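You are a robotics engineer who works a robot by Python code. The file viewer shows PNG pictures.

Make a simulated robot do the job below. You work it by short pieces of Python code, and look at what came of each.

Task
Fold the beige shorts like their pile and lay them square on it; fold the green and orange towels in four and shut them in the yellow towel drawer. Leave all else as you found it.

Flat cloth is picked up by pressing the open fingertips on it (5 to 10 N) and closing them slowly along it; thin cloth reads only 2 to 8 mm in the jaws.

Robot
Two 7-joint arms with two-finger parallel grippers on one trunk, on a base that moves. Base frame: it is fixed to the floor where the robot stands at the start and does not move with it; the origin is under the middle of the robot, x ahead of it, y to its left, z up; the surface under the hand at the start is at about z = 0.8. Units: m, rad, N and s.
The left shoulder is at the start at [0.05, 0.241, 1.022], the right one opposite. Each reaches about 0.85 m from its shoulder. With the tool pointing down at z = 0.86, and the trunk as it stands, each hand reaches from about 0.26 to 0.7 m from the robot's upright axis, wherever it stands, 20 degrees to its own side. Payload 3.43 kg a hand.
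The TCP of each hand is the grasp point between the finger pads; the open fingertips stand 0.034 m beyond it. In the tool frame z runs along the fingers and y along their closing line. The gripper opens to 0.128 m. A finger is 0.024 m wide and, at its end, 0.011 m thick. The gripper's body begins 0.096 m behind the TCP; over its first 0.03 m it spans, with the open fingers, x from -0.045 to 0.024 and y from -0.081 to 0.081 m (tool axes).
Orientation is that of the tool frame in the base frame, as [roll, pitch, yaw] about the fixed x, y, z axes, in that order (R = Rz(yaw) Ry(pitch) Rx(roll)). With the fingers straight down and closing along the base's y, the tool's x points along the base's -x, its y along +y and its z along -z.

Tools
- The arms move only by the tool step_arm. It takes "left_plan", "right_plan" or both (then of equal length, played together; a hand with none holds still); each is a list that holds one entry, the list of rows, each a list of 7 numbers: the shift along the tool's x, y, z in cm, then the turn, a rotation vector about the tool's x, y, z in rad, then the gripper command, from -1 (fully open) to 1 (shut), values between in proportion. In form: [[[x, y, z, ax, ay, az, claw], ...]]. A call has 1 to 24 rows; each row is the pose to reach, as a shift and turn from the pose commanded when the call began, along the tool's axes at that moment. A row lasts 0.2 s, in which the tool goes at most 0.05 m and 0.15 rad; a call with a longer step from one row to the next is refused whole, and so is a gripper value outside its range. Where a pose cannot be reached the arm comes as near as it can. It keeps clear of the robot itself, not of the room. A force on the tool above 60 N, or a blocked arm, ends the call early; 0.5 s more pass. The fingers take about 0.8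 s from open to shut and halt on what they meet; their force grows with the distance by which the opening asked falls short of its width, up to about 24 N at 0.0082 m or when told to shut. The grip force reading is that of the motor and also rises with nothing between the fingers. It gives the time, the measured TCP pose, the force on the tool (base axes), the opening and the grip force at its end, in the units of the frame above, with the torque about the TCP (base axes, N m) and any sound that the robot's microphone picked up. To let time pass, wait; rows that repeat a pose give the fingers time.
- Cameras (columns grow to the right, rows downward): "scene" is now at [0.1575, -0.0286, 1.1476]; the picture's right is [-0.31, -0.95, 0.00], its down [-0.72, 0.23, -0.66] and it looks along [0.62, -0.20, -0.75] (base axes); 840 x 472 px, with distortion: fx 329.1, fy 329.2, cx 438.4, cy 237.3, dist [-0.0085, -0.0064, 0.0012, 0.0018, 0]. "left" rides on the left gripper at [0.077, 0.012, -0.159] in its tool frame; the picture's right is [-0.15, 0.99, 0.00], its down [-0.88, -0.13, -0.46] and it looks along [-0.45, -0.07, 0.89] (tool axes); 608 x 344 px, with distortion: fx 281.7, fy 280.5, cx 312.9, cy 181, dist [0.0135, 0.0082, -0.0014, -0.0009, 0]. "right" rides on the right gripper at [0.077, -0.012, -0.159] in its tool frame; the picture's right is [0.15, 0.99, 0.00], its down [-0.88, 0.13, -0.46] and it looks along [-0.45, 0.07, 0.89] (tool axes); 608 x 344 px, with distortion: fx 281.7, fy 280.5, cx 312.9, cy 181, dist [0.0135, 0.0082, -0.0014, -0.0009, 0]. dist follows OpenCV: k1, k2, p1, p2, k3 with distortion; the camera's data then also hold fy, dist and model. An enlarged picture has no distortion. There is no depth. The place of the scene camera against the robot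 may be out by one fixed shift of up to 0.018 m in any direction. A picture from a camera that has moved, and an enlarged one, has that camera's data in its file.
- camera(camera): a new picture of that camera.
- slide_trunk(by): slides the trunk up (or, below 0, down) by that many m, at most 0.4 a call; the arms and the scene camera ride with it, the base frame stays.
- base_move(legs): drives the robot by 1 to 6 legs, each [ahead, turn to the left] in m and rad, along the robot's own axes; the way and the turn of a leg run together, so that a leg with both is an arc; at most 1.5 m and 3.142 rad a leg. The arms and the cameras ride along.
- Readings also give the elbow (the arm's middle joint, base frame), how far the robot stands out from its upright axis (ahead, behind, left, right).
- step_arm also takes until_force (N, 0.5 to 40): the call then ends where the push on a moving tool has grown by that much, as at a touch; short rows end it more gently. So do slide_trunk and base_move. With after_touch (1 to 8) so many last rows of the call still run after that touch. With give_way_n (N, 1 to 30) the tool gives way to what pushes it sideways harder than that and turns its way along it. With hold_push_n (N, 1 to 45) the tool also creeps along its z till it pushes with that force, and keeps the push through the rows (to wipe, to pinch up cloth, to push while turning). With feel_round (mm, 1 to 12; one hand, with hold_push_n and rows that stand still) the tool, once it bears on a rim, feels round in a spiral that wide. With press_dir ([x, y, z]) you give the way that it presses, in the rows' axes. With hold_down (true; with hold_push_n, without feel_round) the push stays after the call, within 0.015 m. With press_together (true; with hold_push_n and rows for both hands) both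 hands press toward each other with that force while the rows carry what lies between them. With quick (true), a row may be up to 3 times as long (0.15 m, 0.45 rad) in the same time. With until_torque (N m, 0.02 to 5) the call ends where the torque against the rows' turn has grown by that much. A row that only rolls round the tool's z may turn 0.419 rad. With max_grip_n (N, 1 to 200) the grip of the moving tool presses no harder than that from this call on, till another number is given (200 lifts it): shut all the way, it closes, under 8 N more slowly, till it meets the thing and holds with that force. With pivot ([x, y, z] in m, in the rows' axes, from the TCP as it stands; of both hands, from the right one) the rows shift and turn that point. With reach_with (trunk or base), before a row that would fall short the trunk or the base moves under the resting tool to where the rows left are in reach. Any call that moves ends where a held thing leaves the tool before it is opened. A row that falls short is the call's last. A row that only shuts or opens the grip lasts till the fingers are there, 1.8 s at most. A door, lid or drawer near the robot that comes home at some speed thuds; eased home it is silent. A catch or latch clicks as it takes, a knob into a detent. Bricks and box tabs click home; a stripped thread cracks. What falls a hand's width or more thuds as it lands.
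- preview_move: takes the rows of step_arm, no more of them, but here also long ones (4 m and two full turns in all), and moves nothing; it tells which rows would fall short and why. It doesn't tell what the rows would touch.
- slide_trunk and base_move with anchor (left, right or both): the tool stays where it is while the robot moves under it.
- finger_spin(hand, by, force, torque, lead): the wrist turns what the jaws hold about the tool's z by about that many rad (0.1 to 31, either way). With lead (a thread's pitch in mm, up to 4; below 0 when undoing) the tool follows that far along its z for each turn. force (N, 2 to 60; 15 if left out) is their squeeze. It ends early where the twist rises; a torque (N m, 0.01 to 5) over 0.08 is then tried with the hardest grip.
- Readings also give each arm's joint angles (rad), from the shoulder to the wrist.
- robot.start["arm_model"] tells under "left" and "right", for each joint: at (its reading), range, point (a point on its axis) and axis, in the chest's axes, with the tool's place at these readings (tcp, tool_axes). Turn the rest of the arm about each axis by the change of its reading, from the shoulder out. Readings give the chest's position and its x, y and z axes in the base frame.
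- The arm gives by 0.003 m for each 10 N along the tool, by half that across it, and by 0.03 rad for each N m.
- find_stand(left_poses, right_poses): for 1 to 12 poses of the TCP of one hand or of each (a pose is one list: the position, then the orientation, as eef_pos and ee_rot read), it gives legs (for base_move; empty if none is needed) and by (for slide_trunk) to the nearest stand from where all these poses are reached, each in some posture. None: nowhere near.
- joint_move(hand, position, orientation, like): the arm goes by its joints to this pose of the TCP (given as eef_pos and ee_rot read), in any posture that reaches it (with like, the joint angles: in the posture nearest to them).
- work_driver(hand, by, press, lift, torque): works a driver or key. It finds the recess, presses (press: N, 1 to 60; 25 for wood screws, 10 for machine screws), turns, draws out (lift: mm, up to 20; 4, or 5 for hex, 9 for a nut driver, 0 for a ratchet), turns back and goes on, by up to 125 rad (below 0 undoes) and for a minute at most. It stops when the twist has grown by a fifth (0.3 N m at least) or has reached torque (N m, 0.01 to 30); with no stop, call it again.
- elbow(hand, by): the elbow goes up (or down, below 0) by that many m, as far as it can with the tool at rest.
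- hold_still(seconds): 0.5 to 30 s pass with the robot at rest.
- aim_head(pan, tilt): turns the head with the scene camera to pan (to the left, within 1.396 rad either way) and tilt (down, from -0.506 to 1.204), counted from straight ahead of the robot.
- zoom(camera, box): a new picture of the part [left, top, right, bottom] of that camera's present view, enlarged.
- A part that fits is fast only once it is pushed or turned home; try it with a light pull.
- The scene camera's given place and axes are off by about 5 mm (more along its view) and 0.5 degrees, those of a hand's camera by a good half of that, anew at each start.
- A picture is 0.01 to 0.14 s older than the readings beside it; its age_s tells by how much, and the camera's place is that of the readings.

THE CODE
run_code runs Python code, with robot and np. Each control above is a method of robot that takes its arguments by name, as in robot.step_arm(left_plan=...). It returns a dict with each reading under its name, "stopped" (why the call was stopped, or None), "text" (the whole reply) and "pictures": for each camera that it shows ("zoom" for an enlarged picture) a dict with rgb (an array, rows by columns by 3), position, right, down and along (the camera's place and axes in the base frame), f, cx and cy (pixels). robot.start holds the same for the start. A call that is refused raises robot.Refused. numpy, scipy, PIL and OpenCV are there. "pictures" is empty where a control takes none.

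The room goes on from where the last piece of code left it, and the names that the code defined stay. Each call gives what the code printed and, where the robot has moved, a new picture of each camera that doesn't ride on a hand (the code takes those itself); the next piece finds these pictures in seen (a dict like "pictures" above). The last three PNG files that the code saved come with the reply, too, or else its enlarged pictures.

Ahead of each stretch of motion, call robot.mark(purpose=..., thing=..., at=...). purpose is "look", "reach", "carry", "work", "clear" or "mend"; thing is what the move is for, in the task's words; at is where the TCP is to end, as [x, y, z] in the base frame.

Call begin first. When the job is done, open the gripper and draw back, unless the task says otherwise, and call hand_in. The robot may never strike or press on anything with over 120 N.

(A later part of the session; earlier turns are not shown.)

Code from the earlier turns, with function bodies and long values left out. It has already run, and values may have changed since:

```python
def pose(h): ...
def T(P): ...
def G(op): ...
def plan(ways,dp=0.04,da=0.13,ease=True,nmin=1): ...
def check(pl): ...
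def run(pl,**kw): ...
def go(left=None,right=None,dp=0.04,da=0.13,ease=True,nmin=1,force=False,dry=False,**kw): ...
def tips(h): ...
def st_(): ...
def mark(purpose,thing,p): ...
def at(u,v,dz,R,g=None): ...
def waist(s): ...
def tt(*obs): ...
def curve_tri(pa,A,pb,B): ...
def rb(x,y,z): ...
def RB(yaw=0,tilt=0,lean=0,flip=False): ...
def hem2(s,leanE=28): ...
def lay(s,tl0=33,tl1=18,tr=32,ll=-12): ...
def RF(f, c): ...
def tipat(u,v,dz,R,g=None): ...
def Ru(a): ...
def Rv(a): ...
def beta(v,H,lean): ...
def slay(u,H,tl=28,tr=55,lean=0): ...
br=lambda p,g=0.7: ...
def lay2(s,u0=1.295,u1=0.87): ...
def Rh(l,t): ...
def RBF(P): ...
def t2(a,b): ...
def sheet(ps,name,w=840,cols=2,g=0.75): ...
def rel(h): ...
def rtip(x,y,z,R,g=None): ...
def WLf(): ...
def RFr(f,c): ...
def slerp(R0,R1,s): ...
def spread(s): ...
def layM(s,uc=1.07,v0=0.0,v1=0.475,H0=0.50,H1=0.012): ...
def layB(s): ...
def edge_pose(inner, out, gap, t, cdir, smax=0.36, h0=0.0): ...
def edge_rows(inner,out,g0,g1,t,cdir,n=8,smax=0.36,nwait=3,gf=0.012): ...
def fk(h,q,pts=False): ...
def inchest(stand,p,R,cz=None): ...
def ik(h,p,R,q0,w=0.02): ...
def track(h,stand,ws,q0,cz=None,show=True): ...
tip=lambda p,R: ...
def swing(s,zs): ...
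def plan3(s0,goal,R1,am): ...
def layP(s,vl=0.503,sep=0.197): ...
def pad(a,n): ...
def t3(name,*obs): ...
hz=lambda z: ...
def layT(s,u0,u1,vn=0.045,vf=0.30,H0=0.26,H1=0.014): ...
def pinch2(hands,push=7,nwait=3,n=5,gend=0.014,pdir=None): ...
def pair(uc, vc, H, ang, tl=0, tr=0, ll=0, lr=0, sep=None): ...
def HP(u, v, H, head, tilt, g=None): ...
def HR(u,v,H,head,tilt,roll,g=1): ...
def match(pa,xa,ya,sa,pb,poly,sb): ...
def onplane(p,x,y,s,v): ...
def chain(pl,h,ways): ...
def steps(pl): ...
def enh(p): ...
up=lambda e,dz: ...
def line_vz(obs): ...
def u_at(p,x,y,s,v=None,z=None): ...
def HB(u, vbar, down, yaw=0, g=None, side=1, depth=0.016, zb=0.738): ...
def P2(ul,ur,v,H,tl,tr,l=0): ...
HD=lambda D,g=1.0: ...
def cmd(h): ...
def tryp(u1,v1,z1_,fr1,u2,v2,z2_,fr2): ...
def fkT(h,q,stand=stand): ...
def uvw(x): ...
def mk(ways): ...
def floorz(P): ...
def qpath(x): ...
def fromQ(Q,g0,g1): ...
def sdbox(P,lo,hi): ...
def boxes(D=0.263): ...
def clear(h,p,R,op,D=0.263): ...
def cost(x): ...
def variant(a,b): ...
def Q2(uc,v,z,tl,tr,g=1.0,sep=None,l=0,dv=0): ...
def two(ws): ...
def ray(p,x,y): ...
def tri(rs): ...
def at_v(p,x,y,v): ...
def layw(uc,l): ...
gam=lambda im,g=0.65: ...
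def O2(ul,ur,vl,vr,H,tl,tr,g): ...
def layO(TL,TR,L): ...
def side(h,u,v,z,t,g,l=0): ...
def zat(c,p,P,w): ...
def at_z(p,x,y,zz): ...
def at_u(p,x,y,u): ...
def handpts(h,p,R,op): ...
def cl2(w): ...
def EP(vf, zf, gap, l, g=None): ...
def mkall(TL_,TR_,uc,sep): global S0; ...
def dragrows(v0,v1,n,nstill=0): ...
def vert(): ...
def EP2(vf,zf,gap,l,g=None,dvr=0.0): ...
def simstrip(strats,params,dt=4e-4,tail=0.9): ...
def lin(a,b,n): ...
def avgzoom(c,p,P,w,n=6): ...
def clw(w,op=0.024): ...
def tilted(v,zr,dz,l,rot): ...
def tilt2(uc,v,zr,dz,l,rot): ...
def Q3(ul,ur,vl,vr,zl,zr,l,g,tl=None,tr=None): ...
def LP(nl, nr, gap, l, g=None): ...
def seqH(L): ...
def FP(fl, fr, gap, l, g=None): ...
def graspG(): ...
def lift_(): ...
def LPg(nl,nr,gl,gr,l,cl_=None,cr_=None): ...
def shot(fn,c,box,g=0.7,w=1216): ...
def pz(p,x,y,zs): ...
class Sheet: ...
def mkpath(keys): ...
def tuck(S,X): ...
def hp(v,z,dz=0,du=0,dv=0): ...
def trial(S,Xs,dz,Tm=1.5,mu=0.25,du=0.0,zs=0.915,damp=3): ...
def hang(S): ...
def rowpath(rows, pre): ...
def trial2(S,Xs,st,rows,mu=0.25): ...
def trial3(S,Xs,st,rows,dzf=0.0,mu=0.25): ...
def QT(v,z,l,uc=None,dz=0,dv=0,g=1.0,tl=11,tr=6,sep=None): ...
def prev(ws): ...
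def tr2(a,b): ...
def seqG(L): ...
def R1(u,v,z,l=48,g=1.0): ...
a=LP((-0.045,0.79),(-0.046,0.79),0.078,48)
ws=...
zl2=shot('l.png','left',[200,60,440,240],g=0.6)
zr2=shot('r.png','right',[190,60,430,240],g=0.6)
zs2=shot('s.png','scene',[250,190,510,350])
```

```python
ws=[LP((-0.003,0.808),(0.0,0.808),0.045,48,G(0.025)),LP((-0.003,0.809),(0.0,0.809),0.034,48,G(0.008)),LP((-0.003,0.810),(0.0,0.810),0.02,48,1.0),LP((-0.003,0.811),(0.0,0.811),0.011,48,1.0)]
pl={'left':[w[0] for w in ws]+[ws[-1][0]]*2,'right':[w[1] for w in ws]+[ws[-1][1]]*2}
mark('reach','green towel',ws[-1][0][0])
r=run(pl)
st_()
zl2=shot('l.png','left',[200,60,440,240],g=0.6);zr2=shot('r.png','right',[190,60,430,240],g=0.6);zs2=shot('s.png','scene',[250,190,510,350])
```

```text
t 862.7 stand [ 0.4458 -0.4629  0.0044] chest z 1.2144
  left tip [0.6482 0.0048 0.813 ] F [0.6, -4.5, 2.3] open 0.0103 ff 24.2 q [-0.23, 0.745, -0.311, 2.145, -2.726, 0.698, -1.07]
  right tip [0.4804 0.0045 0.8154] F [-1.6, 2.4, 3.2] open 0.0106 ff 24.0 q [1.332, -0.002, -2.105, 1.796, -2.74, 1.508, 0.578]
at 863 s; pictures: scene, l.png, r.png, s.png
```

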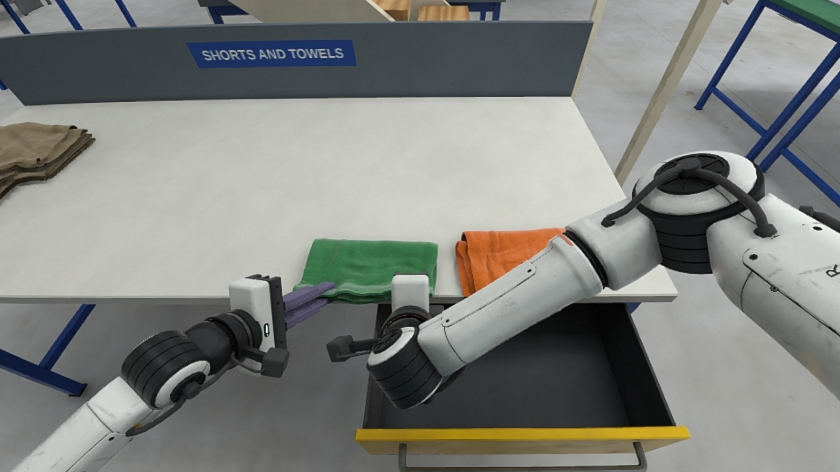

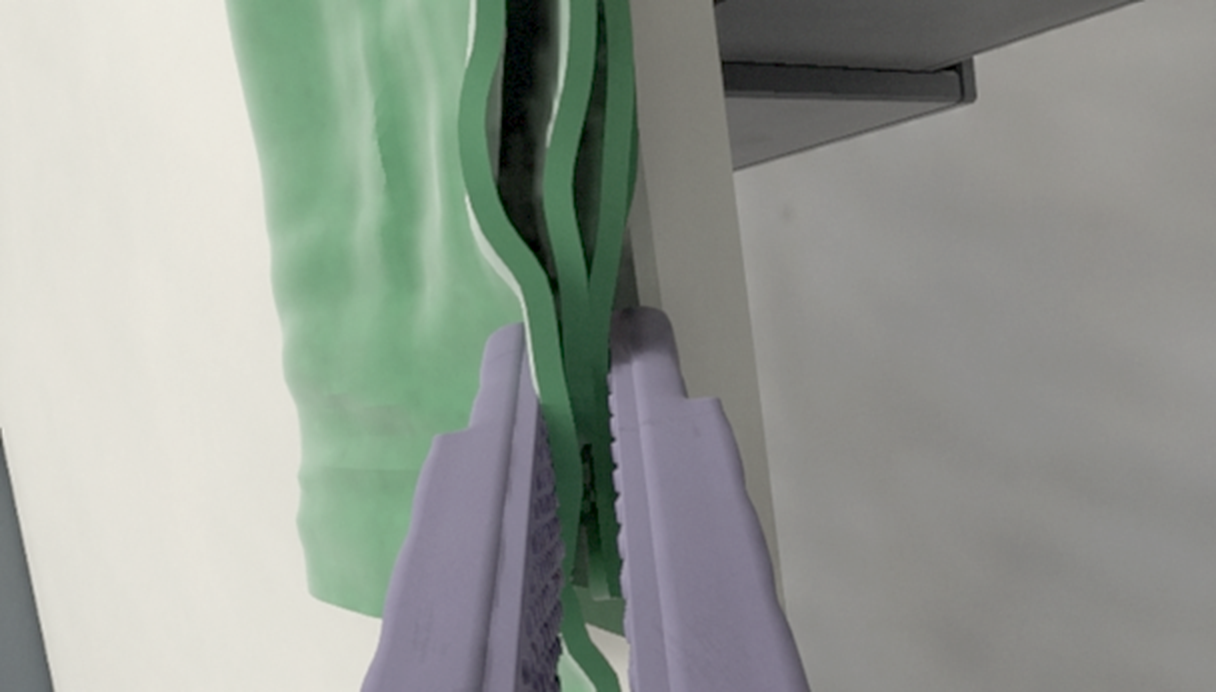

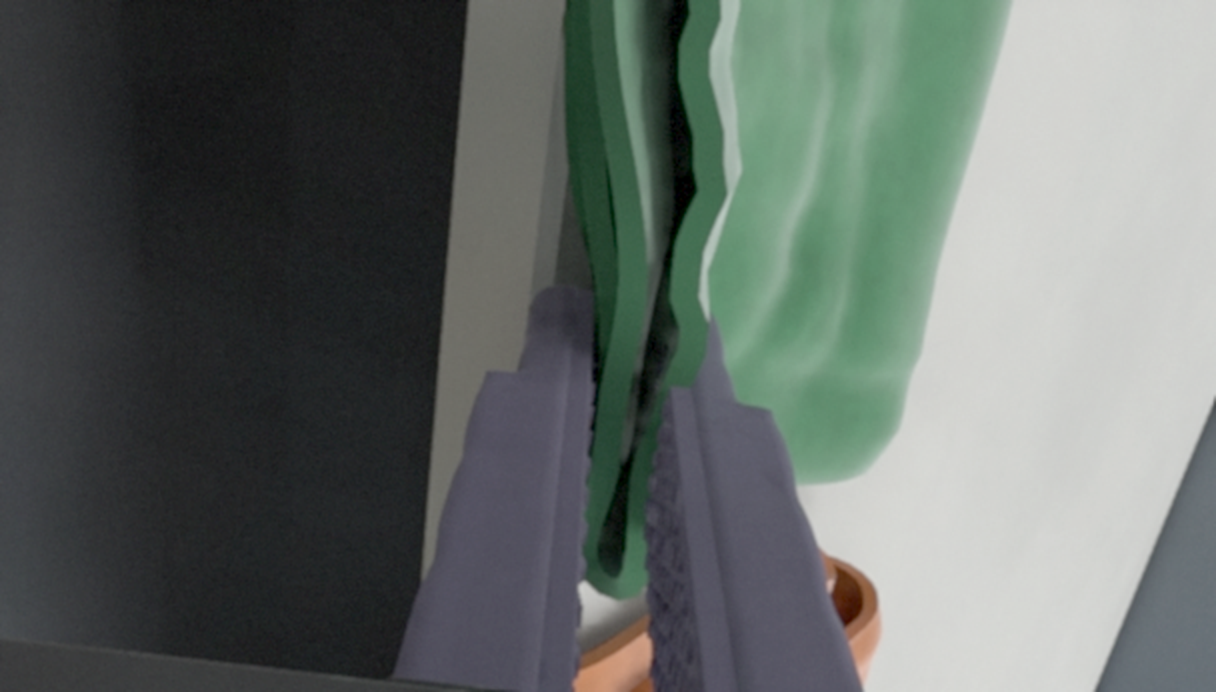

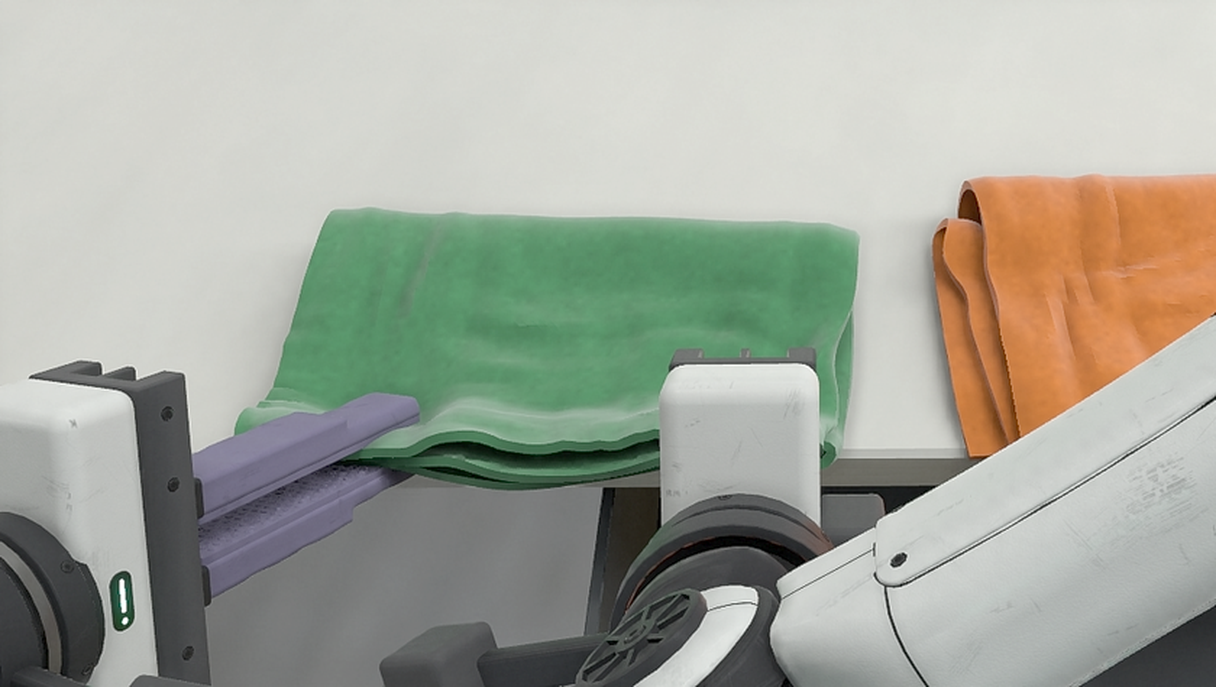

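```python
def orng(w):
    m=1
    for h,e in zip(('left','right'),w):
        P=handpts(h,e[0],e[1],max(0.011,0.064*(1-e[2])))
        for u0,u1,v0 in ((0.33,0.385,-0.045),(0.27,0.33,-0.032),(0.2,0.27,-0.016)): m=min(m,sdbox(P,(u0,v0,0.792),(u1,0.1,0.825)).min())
    return round(float(m),3)
def cl3(w):
    o={k:round(float(min(clear(h,e[0],e[1],max(0.011,0.064*(1-e[2])))[k] for h,e in zip(('left','right'),w))),3) for k in('panel','table','wl','wr','floor')};o['orange']=orng(w);return o
def QD(uc,v,z,l,g=1.0,tl=14,tr=8,sep=0.155,dv=0): return Q3(uc+sep/2,uc-sep/2,v+dv/2,v-dv/2,z,z,l,g,tl,tr)
for v,z in ((-0.035,0.648),(-0.05,0.648),(-0.065,0.648),(-0.045,0.70),(-0.04,0.745),(-0.05,0.78)):
    for l in (20,27,34,42): print(v,z,l,cl3(QD(0.385,v,z,l)))
```

```text
-0.035 0.648 20 {'panel': 0.041, 'table': -0.0, 'wl': 0.011, 'wr': 0.154, 'floor': 0.019, 'orange': -0.016}
-0.035 0.648 27 {'panel': 0.019, 'table': 0.017, 'wl': 0.006, 'wr': 0.152, 'floor': 0.018, 'orange': -0.009}
-0.035 0.648 34 {'panel': -0.001, 'table': 0.034, 'wl': 0.005, 'wr': 0.152, 'floor': 0.016, 'orange': 0.01}
-0.035 0.648 42 {'panel': -0.011, 'table': 0.054, 'wl': 0.005, 'wr': 0.148, 'floor': 0.015, 'orange': 0.025}
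-0.05 0.648 20 {'panel': 0.027, 'table': 0.015, 'wl': 0.011, 'wr': 0.154, 'floor': 0.019, 'orange': -0.011}
-0.05 0.648 27 {'panel': 0.006, 'table': 0.032, 'wl': 0.006, 'wr': 0.152, 'floor': 0.018, 'orange': 0.006}
-0.05 0.648 34 {'panel': -0.011, 'table': 0.049, 'wl': 0.005, 'wr': 0.152, 'floor': 0.016, 'orange': 0.021}
-0.05 0.648 42 {'panel': -0.011, 'table': 0.069, 'wl': 0.005, 'wr': 0.148, 'floor': 0.015, 'orange': 0.038}
-0.065 0.648 20 {'panel': 0.013, 'table': 0.03, 'wl': 0.011, 'wr': 0.154, 'floor': 0.019, 'orange': 0.003}
-0.065 0.648 27 {'panel': -0.005, 'table': 0.047, 'wl': 0.008, 'wr': 0.152, 'floor': 0.018, 'orange': 0.019}
-0.065 0.648 34 {'panel': -0.011, 'table': 0.064, 'wl': 0.007, 'wr': 0.152, 'floor': 0.016, 'orange': 0.032}
-0.065 0.648 42 {'panel': -0.011, 'table': 0.084, 'wl': 0.006, 'wr': 0.148, 'floor': 0.015, 'orange': 0.052}
-0.045 0.7 20 {'panel': 0.05, 'table': 0.038, 'wl': 0.028, 'wr': 0.162, 'floor': 0.071, 'orange': 0.017}
-0.045 0.7 27 {'panel': 0.034, 'table': 0.049, 'wl': 0.02, 'wr': 0.16, 'floor': 0.07, 'orange': 0.025}
-0.045 0.7 34 {'panel': 0.017, 'table': 0.057, 'wl': 0.016, 'wr': 0.157, 'floor': 0.068, 'orange': 0.035}
-0.045 0.7 42 {'panel': -0.002, 'table': 0.061, 'wl': 0.01, 'wr': 0.154, 'floor': 0.067, 'orange': 0.043}
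-0.04 0.745 20 {'panel': 0.08, 'table': 0.029, 'wl': 0.067, 'wr': 0.175, 'floor': 0.116, 'orange': 0.007}
-0.04 0.745 27 {'panel': 0.063, 'table': 0.03, 'wl': 0.053, 'wr': 0.17, 'floor': 0.115, 'orange': 0.01}
-0.04 0.745 34 {'panel': 0.047, 'table': 0.03, 'wl': 0.039, 'wr': 0.165, 'floor': 0.113, 'orange': 0.014}
-0.04 0.745 42 {'panel': 0.03, 'table': 0.03, 'wl': 0.025, 'wr': 0.161, 'floor': 0.112, 'orange': 0.018}
-0.05 0.78 20 {'panel': 0.105, 'table': 0.034, 'wl': 0.083, 'wr': 0.192, 'floor': 0.151, 'orange': 0.006}
-0.05 0.78 27 {'panel': 0.087, 'table': 0.034, 'wl': 0.082, 'wr': 0.184, 'floor': 0.15, 'orange': 0.005}
-0.05 0.78 34 {'panel': 0.07, 'table': 0.035, 'wl': 0.071, 'wr': 0.177, 'floor': 0.148, 'orange': 0.005}
-0.05 0.78 42 {'panel': 0.05, 'table': 0.036, 'wl': 0.053, 'wr': 0.169, 'floor': 0.147, 'orange': 0.005}
at 863 s; pictures: none, as the robot has not moved
```

```python
def QG(ur,v,z,l,g=1.0,tl=20,tr=3): return Q3(ur+0.155,ur,v,v,z,z,l,g,tl,tr)
carry=[QG(0.482,-0.015,0.85,44),QG(0.47,-0.07,0.895,36),QG(0.38,-0.115,0.90,30),QG(0.24,-0.115,0.87,30),QG(0.16,-0.10,0.80,33),QG(0.15,-0.07,0.76,36),QG(0.15,-0.055,0.745,36)]
layg=[QG(0.15,-0.05,0.71,33),QG(0.15,-0.05,0.675,29),QG(0.15,-0.05,0.652,27)]
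for w in carry+layg: print(cl3(w))
print(prev(carry));print(prev(carry+layg))
```

```text
{'panel': 0.13, 'table': 0.043, 'wl': 0.099, 'wr': 0.367, 'floor': 0.218, 'orange': 0.086}
{'panel': 0.175, 'table': 0.115, 'wl': 0.136, 'wr': 0.384, 'floor': 0.265, 'orange': 0.102}
{'panel': 0.149, 'table': 0.145, 'wl': 0.128, 'wr': 0.312, 'floor': 0.268, 'orange': 0.1}
{'panel': 0.125, 'table': 0.125, 'wl': 0.179, 'wr': 0.175, 'floor': 0.238, 'orange': 0.077}
{'panel': 0.078, 'table': 0.084, 'wl': 0.177, 'wr': 0.07, 'floor': 0.167, 'orange': 0.039}
{'panel': 0.033, 'table': 0.055, 'wl': 0.166, 'wr': 0.052, 'floor': 0.127, 'orange': 0.023}
{'panel': 0.029, 'table': 0.043, 'wl': 0.16, 'wr': 0.043, 'floor': 0.112, 'orange': 0.018}
{'panel': 0.019, 'table': 0.056, 'wl': 0.151, 'wr': 0.018, 'floor': 0.077, 'orange': 0.019}
{'panel': 0.011, 'table': 0.036, 'wl': 0.146, 'wr': 0.012, 'floor': 0.043, 'orange': 0.005}
{'panel': 0.006, 'table': 0.03, 'wl': 0.144, 'wr': 0.011, 'floor': 0.021, 'orange': 0.001}
left hand would fall short: row 3, 4, 5, 6, 7, 8, 9, 10, 11, 12 (row 3: joint 4 at its end (1 is at the shoulder); short by 0.011 m and 0.017 rad; no clear posture reaches the last pose from here; it does with the base -0.1 m ahead and 0.0 to the left and the trunk moved by -0.3; it does with the tool turned by [-0.244, -0.087, -0.07] rad about the base axes; with reach_with the robot looks for a place from which the
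left hand would fall short: row 3, 4, 5, 6, 7, 8, 9, 10, 11, 12 (row 3: joint 4 at its end (1 is at the shoulder); short by 0.013 m and 0.017 rad; no clear posture reaches the last pose from here; it does with the base 0.1 m ahead and 0.0 to the left and the trunk moved by -0.15; it does with the tool turned by [-0.244, -0.087, -0.035] rad about the base axes; with reach_with the robot looks for a place from which th
at 863 s; pictures: scene
```

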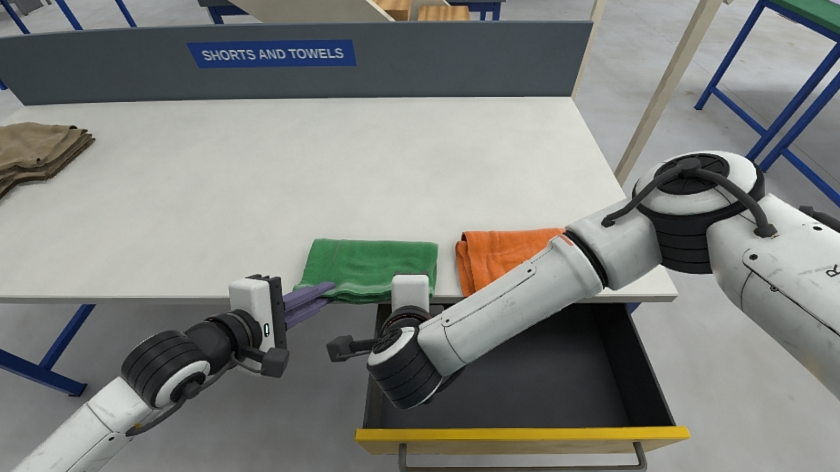

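```python
def prev(ws,n=700):
    pl=plan(dict(zip(('left','right'),two(ws))),0.047,0.14,False);return check(pl)[:n]
for ur in (0.15,0.17):
    carry=[QG(0.482,-0.005,0.85,38),QG(0.47,-0.045,0.90,22),QG(0.40,-0.09,0.905,14),QG(0.26,-0.10,0.885,16),QG(ur+0.01,-0.10,0.81,24),QG(ur,-0.075,0.765,31),QG(ur,-0.056,0.745,34)]
    layg=[QG(ur,-0.052,0.71,32),QG(ur,-0.052,0.675,29),QG(ur,-0.052,0.653,26.5)]
    print(ur,prev(carry));print(prev(carry+layg))
```

```text
0.15 right hand would fall short: row 14 (row 14: joint 5 at its end (1 is at the shoulder); short by 0.027 m and 0.052 rad; another posture of the arm reaches the last pose; with reach_with the robot looks for a place from which the rows are in reach)
every row is in reach
0.17 right hand would fall short: row 14 (row 14: joint 5 at its end (1 is at the shoulder); short by 0.036 m and 0.07 rad; another posture of the arm reaches the last pose; with reach_with the robot looks for a place from which the rows are in reach)
right hand would fall short: row 14, 15 (row 14: joint 5 at its end (1 is at the shoulder); short by 0.015 m and 0.017 rad; another posture of the arm reaches the last pose; with reach_with the robot looks for a place from which the rows are in reach)
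at 863 s; pictures: scene
```

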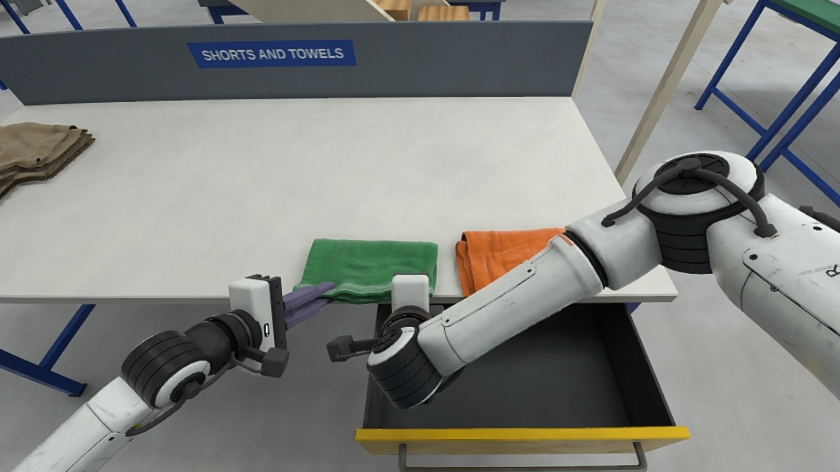

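```python
ur=0.16
carry=[QG(0.482,-0.005,0.85,38),QG(0.47,-0.045,0.90,22),QG(0.40,-0.09,0.905,14),QG(0.27,-0.10,0.885,16,tl=19,tr=4),QG(ur+0.012,-0.10,0.815,23,tl=18,tr=5),QG(ur,-0.078,0.77,28,tl=17,tr=6),QG(ur,-0.058,0.75,30,tl=17,tr=6)]
layg=[QG(ur,-0.052,0.71,30,tl=17,tr=6),QG(ur,-0.052,0.675,28.5,tl=17,tr=6),QG(ur,-0.052,0.653,26.5,tl=17,tr=6)]
print([cl3(w) for w in carry[-2:]+layg]);print(prev(carry+layg))
mark('carry','green towel',layg[-1][0][0])
r=go(*two(carry),dp=0.03,da=0.11)
st_()
zl2=shot('l.png','left',[100,0,520,240]);zr2=shot('r.png','right',[90,0,510,240]);zs2=shot('s.png','scene',[400,220,720,450])
```

```text
[{'panel': 0.064, 'table': 0.062, 'wl': 0.175, 'wr': 0.063, 'floor': 0.139, 'orange': 0.024}, {'panel': 0.046, 'table': 0.044, 'wl': 0.167, 'wr': 0.059, 'floor': 0.119, 'orange': 0.013}, {'panel': 0.026, 'table': 0.056, 'wl': 0.153, 'wr': 0.024, 'floor': 0.079, 'orange': 0.02}, {'panel': 0.012, 'table': 0.039, 'wl': 0.146, 'wr': 0.015, 'floor': 0.044, 'orange': 0.004}, {'panel': 0.007, 'table': 0.032, 'wl': 0.144, 'wr': 0.013, 'floor': 0.022, 'orange': -0.001}]
every row is in reach
t 867.2 stand [ 0.4458 -0.463   0.0044] chest z 1.2145
  left tip [ 0.3266 -0.0556  0.7459] F [-1.3, -2.7, -0.8] open 0.0101 ff 24.0 q [0.911, 0.086, -1.745, 1.67, -2.84, 1.232, 0.175]
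  right tip [ 0.1533 -0.057   0.749 ] F [-1.2, 1.9, 0.4] open 0.0104 ff 24.3 q [1.068, 1.234, -1.918, 2.142, -2.847, 0.784, -0.075]
at 868 s; pictures: scene, l.png, r.png, s.png
```

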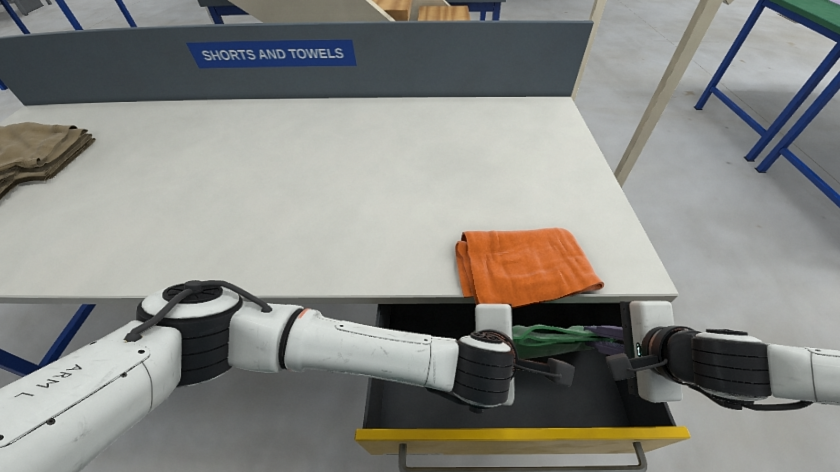

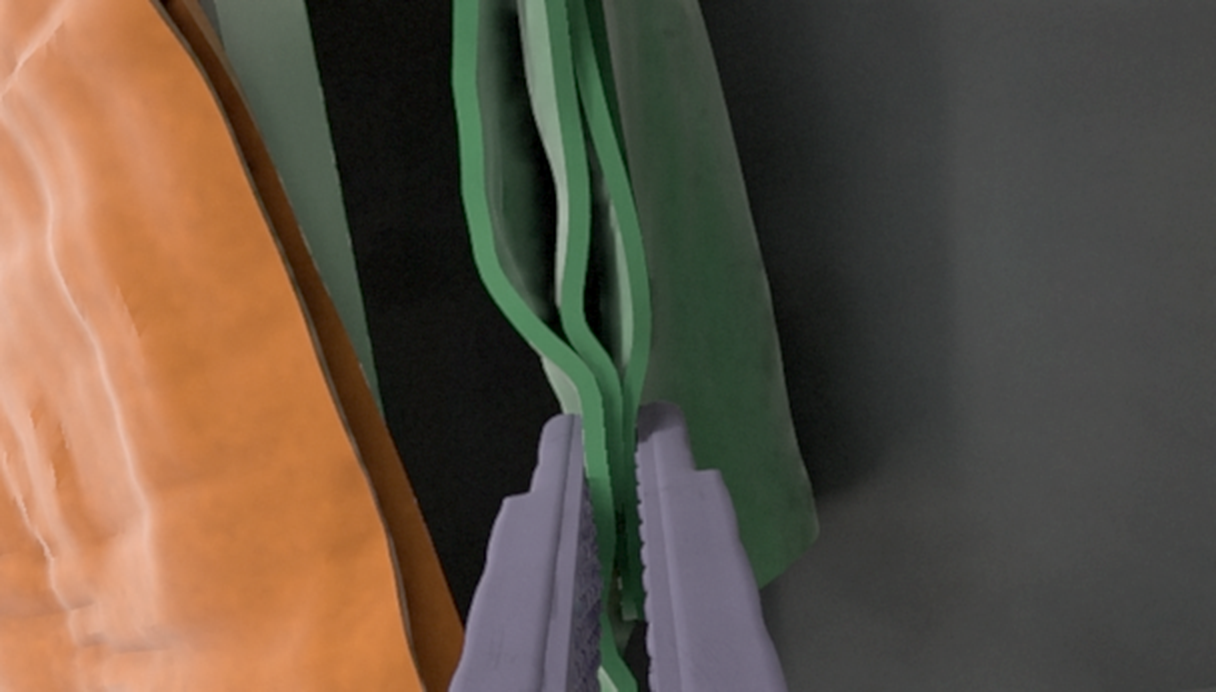

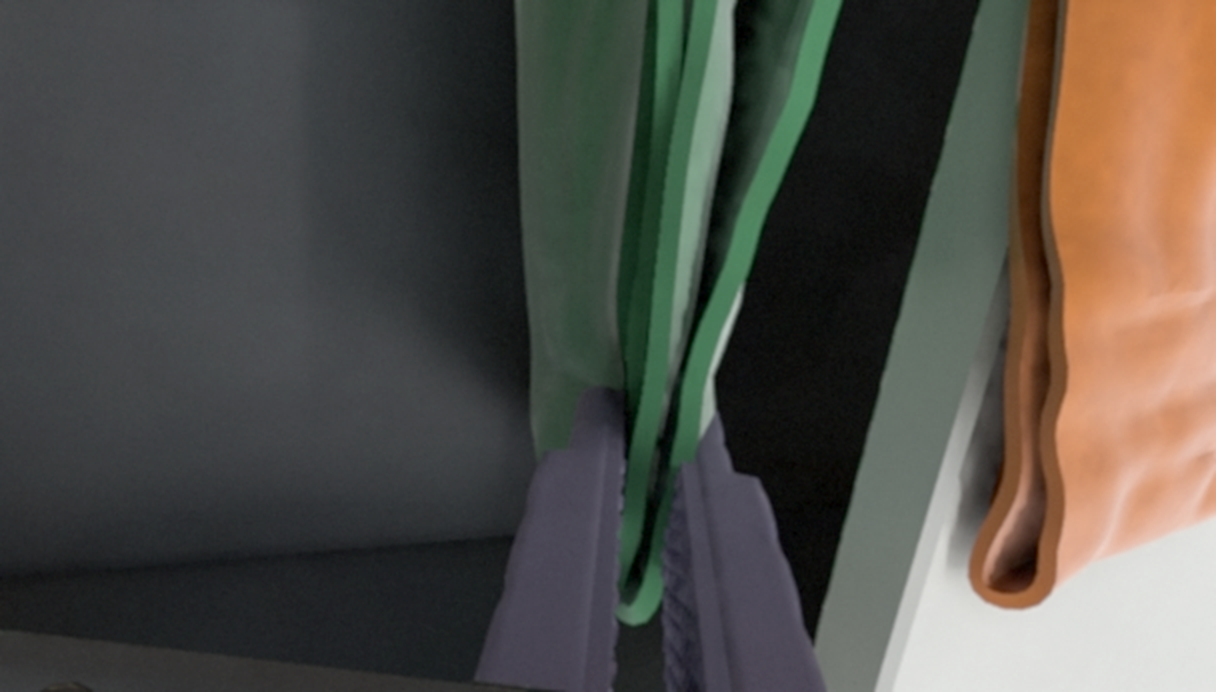

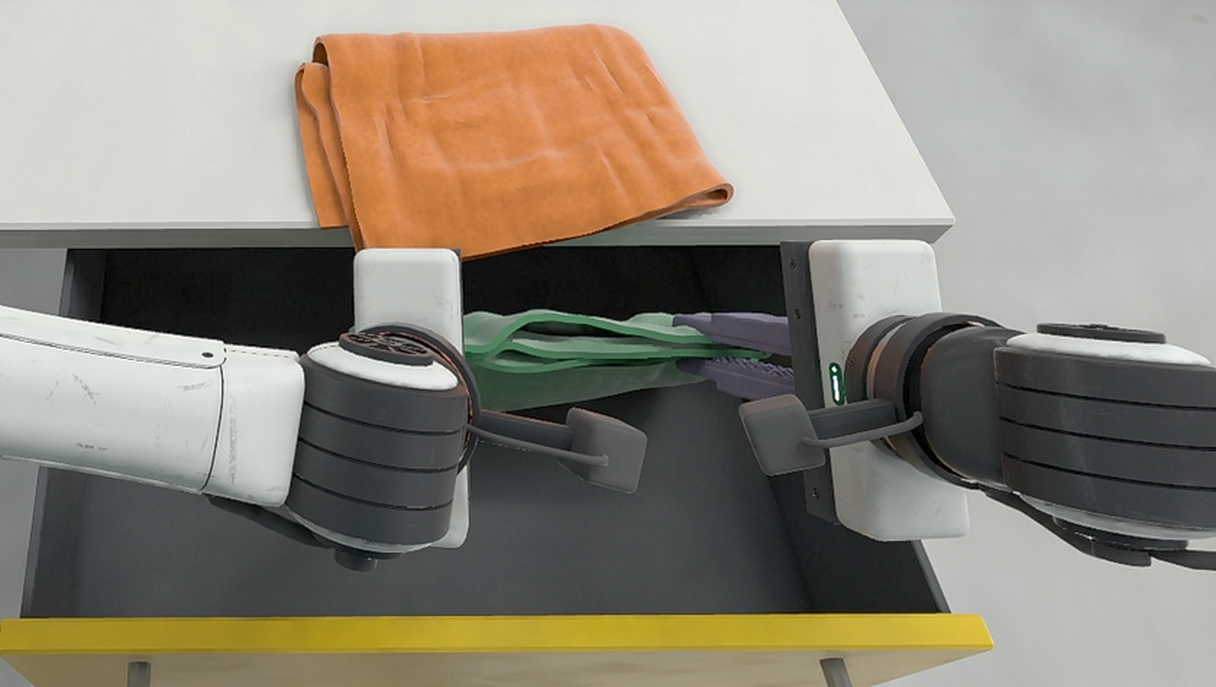

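```python
print('tips',T(tip(*pose('left'))),T(tip(*pose('right'))))
print('L',[pz(zl2,*q,(0.63,0.645)) for q in ((697,0),(760,260),(818,520),(765,585))])
print('R',[pz(zr2,*q,(0.63,0.645)) for q in ((517,0),(524,250),(535,450))])
print('S',[pz(zs2,*q,(0.63,0.645)) for q in ((490,411),(560,403),(640,390))])
```

```text
tips [ 0.3152 -0.0574  0.7488] [ 0.1602 -0.0574  0.7496]
L [[array([ 0.172, -0.039,  0.63 ]), array([ 0.179, -0.045,  0.645])], [array([ 0.264, -0.052,  0.63 ]), array([ 0.266, -0.058,  0.645])], [array([ 0.362, -0.064,  0.63 ]), array([ 0.359, -0.07 ,  0.645])], [array([ 0.389, -0.039,  0.63 ]), array([ 0.384, -0.046,  0.645])]]
R [[array([ 0.267, -0.051,  0.63 ]), array([ 0.264, -0.057,  0.645])], [array([ 0.191, -0.041,  0.63 ]), array([ 0.192, -0.048,  0.645])], [array([ 0.115, -0.029,  0.63 ]), array([ 0.12 , -0.036,  0.645])]]
S [[array([ 0.27 , -0.055,  0.63 ]), array([ 0.274, -0.06 ,  0.645])], [array([ 0.219, -0.049,  0.63 ]), array([ 0.223, -0.055,  0.645])], [array([ 0.158, -0.04 ,  0.63 ]), array([ 0.164, -0.046,  0.645])]]
at 868 s; pictures: none, as the robot has not moved
```

```python
k=dict(tl=17,tr=6)
ws=[QG(ur,-0.056,0.737,29,**k),QG(ur,-0.083,0.715,24,**k),QG(ur,-0.092,0.685,19,**k)]
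print([cl3(w) for w in ws])
mark('carry','green towel',layg[-1][0][0])
r=go(*two(ws),dp=0.016)
st_()
zl2=shot('l.png','left',[100,0,520,240]);zr2=shot('r.png','right',[90,0,510,240]);zs2=shot('s.png','scene',[400,220,720,450])
```

```text
[{'panel': 0.039, 'table': 0.048, 'wl': 0.163, 'wr': 0.049, 'floor': 0.106, 'orange': 0.02}, {'panel': 0.019, 'table': 0.076, 'wl': 0.16, 'wr': 0.039, 'floor': 0.085, 'orange': 0.03}, {'panel': 0.003, 'table': 0.056, 'wl': 0.154, 'wr': 0.023, 'floor': 0.056, 'orange': 0.014}]
t 869.7 stand [ 0.4458 -0.463   0.0044] chest z 1.2145
  left tip [ 0.3268 -0.0902  0.6808] F [-1.1, -3.6, 0.5] open 0.0101 ff 24.0 q [0.833, 0.072, -1.747, 1.522, -2.702, 1.087, 0.11]
  right tip [ 0.1525 -0.091   0.6841] F [1.2, 0.9, 0.6] open 0.0104 ff 24.3 q [1.023, 1.126, -1.958, 1.983, -2.66, 0.728, -0.168]
at 870 s; pictures: scene, l.png, r.png, s.png
```

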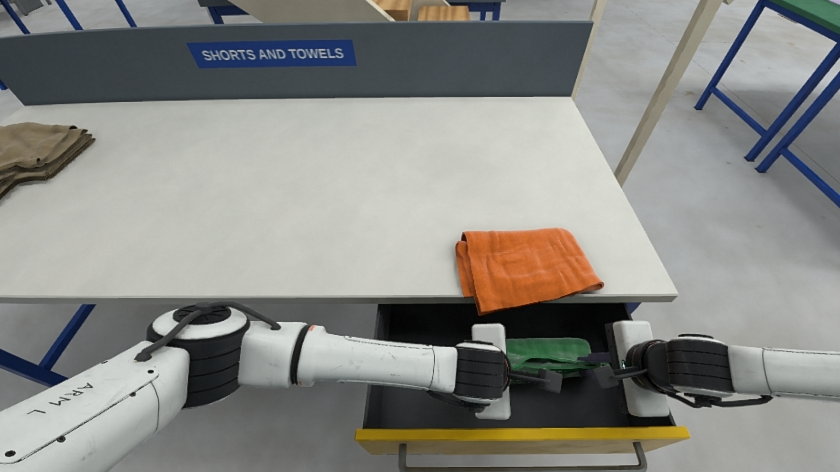

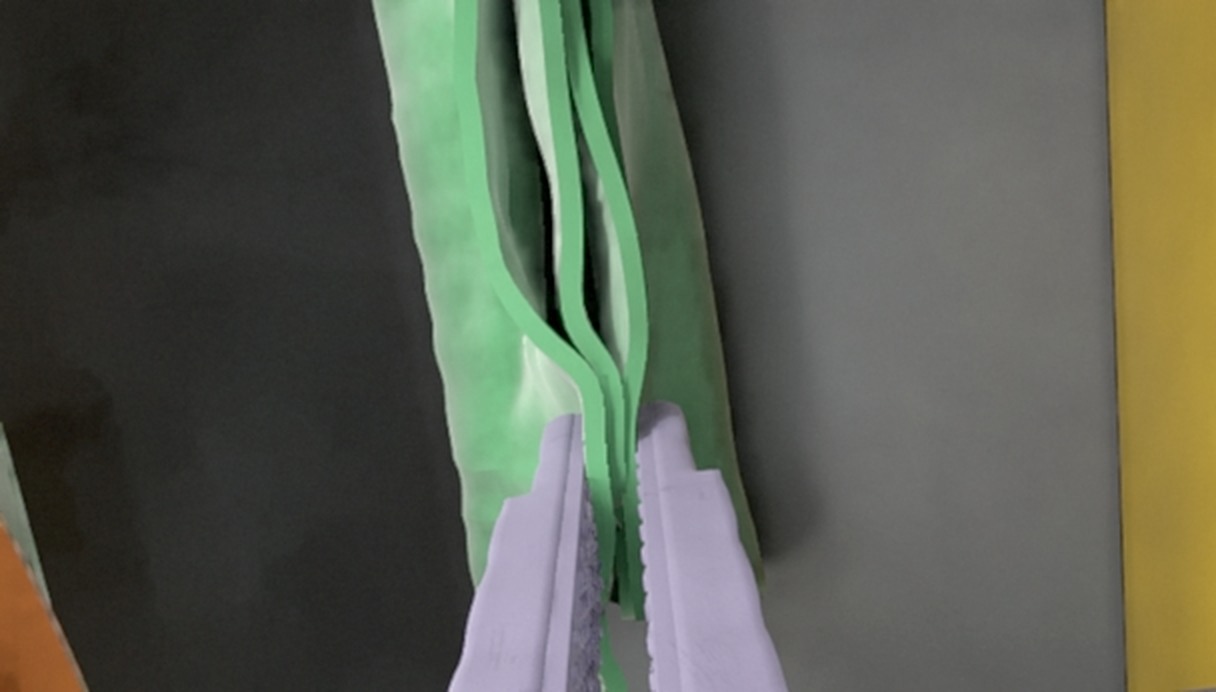

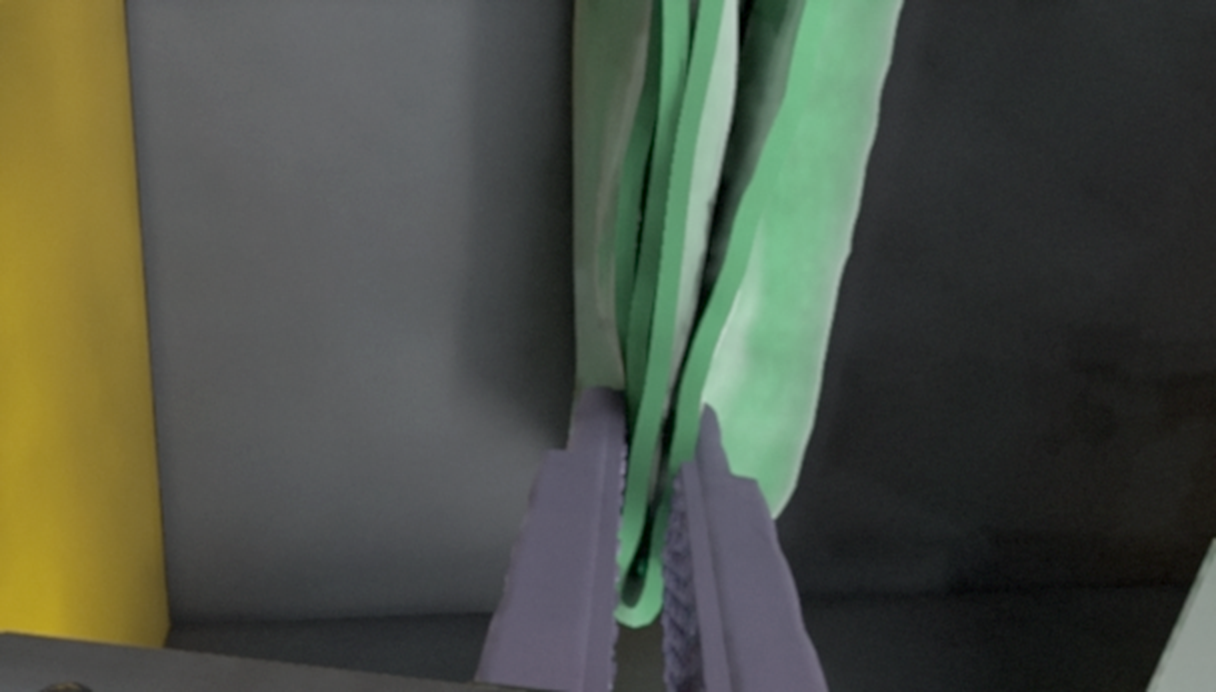

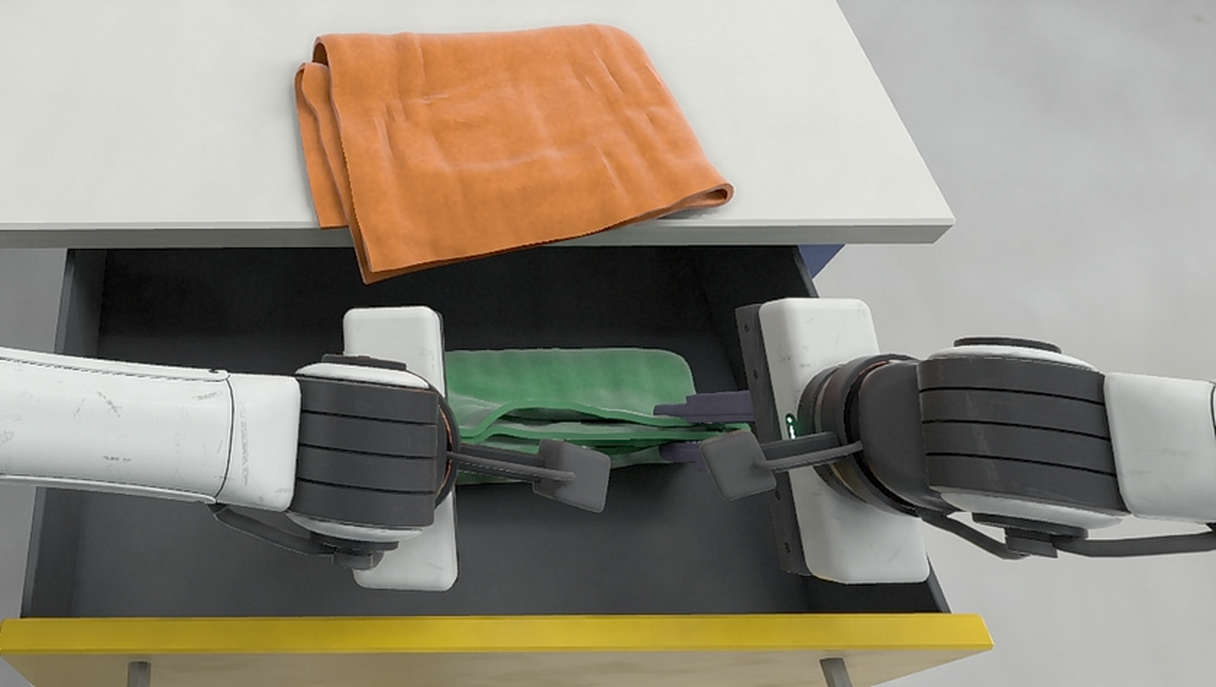

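```python
print('fold',[pz(zs2,*q,(0.635,0.645)) for q in ((450,351),(560,349),(660,349))],'heel',pz(zl2,760,570,(0.63,0.645)),pz(zr2,575,380,(0.63,0.645)))
ws=[QG(ur,-0.092,0.667,15,**k),QG(ur,-0.075,0.652,18.5,**k),QG(ur,-0.052,0.648,25.5,**k)]
print([cl3(w) for w in ws])
r=go(*two(ws),dp=0.012)
st_()
zl2=shot('l.png','left',[100,0,520,240]);zr2=shot('r.png','right',[90,0,510,240]);zs2=shot('s.png','scene',[400,220,720,450])
```

```text
fold [[array([ 0.294, -0.012,  0.635]), array([ 0.296, -0.016,  0.645])], [array([ 0.212, -0.011,  0.635]), array([ 0.215, -0.015,  0.645])], [array([ 0.137, -0.011,  0.635]), array([ 0.142, -0.015,  0.645])]] heel [array([ 0.364, -0.111,  0.63 ]), array([ 0.36 , -0.115,  0.645])] [array([ 0.16 , -0.093,  0.63 ]), array([ 0.163, -0.098,  0.645])]
[{'panel': 0.006, 'table': 0.044, 'wl': 0.151, 'wr': 0.018, 'floor': 0.039, 'orange': 0.004}, {'panel': 0.009, 'table': 0.035, 'wl': 0.146, 'wr': 0.015, 'floor': 0.023, 'orange': -0.001}, {'panel': 0.008, 'table': 0.029, 'wl': 0.144, 'wr': 0.013, 'floor': 0.018, 'orange': -0.003}]
t 871.3 stand [ 0.4458 -0.463   0.0044] chest z 1.214
  left tip [ 0.3262 -0.0507  0.645 ] F [-1.3, -3.2, 2.9] open 0.0101 ff 23.8 q [0.789, 0.023, -1.775, 1.319, -2.834, 0.951, 0.113]
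  right tip [ 0.1534 -0.0514  0.6473] F [-1.4, 3.2, 2.0] open 0.0104 ff 24.4 q [0.826, 1.031, -1.792, 1.794, -2.84, 0.649, -0.108]
at 871 s; pictures: scene, l.png, r.png, s.png
```

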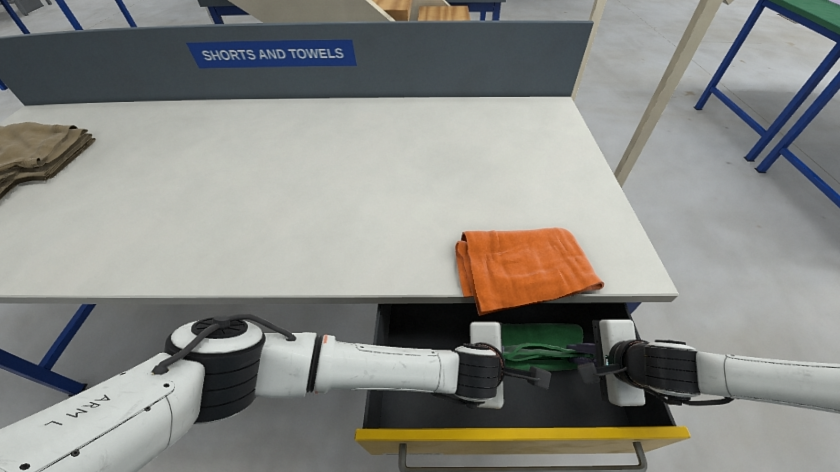

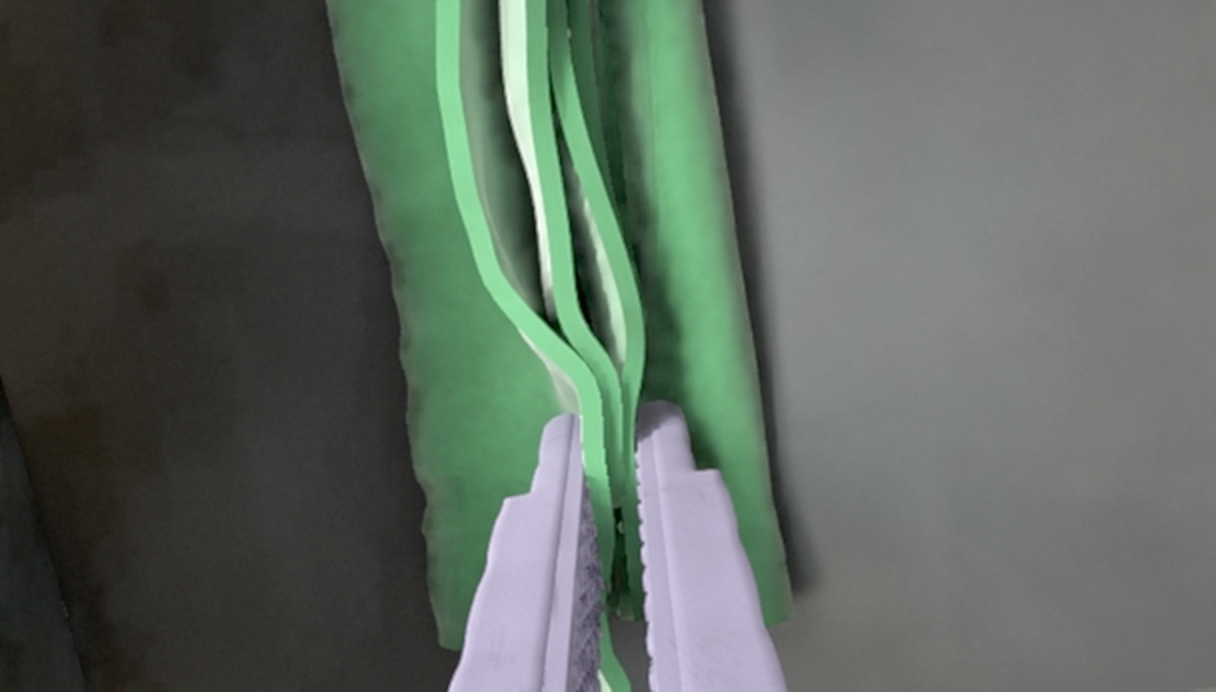

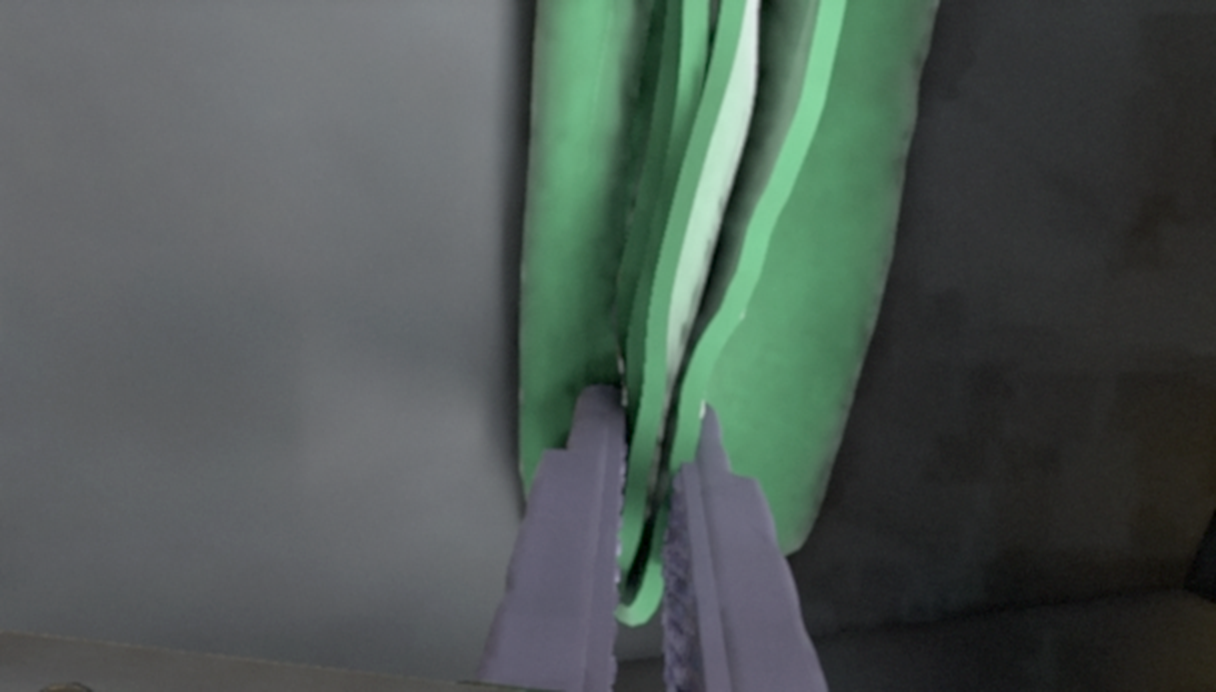

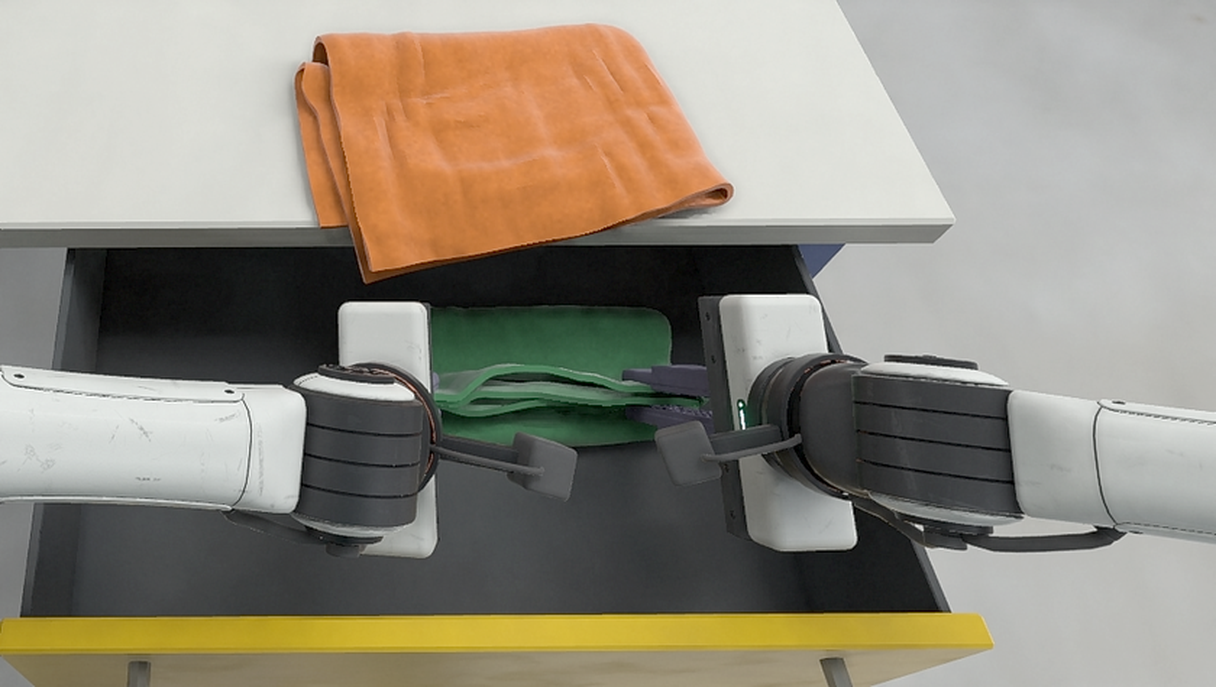

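```python
print('fold',[pz(zs2,*q,(0.635,0.645)) for q in ((440,308),(560,306),(660,310))],'heel',pz(zl2,790,600,(0.63,0.645)),pz(zr2,520,400,(0.63,0.645)))
ws=[QG(ur,-0.062,0.668,23,**k),QG(ur,-0.09,0.676,16,**k),QG(ur,-0.112,0.66,7.5,**k)]
print([cl3(w) for w in ws])
mark('mend','green towel',ws[-1][0][0])
r=go(*two(ws),dp=0.014)
st_()
zl2=shot('l.png','left',[100,0,520,240]);zr2=shot('r.png','right',[90,0,510,240]);zs2=shot('s.png','scene',[400,220,720,450])
```

```text
fold [[array([0.297, 0.023, 0.635]), array([0.299, 0.018, 0.645])], [array([0.204, 0.024, 0.635]), array([0.208, 0.019, 0.645])], [array([0.128, 0.02 , 0.635]), array([0.133, 0.015, 0.645])]] heel [array([ 0.362, -0.087,  0.63 ]), array([ 0.357, -0.092,  0.645])] [array([ 0.163, -0.078,  0.63 ]), array([ 0.167, -0.083,  0.645])]
[{'panel': 0.015, 'table': 0.033, 'wl': 0.147, 'wr': 0.016, 'floor': 0.038, 'orange': 0.0}, {'panel': 0.008, 'table': 0.045, 'wl': 0.153, 'wr': 0.021, 'floor': 0.048, 'orange': 0.005}, {'panel': 0.001, 'table': 0.047, 'wl': 0.154, 'wr': 0.021, 'floor': 0.034, 'orange': 0.005}]
t 873.0 stand [ 0.4458 -0.463   0.0044] chest z 1.2129
  left tip [ 0.3268 -0.1109  0.6558] F [0.7, -2.1, -0.2] open 0.0101 ff 23.5 q [0.827, 0.056, -1.696, 1.4, -2.421, 1.018, -0.059]
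  right tip [ 0.1524 -0.1112  0.6593] F [-0.6, 0.3, 0.6] open 0.0103 ff 23.4 q [1.025, 1.056, -1.918, 1.861, -2.271, 0.761, -0.445]
at 873 s; pictures: scene, l.png, r.png, s.png
```

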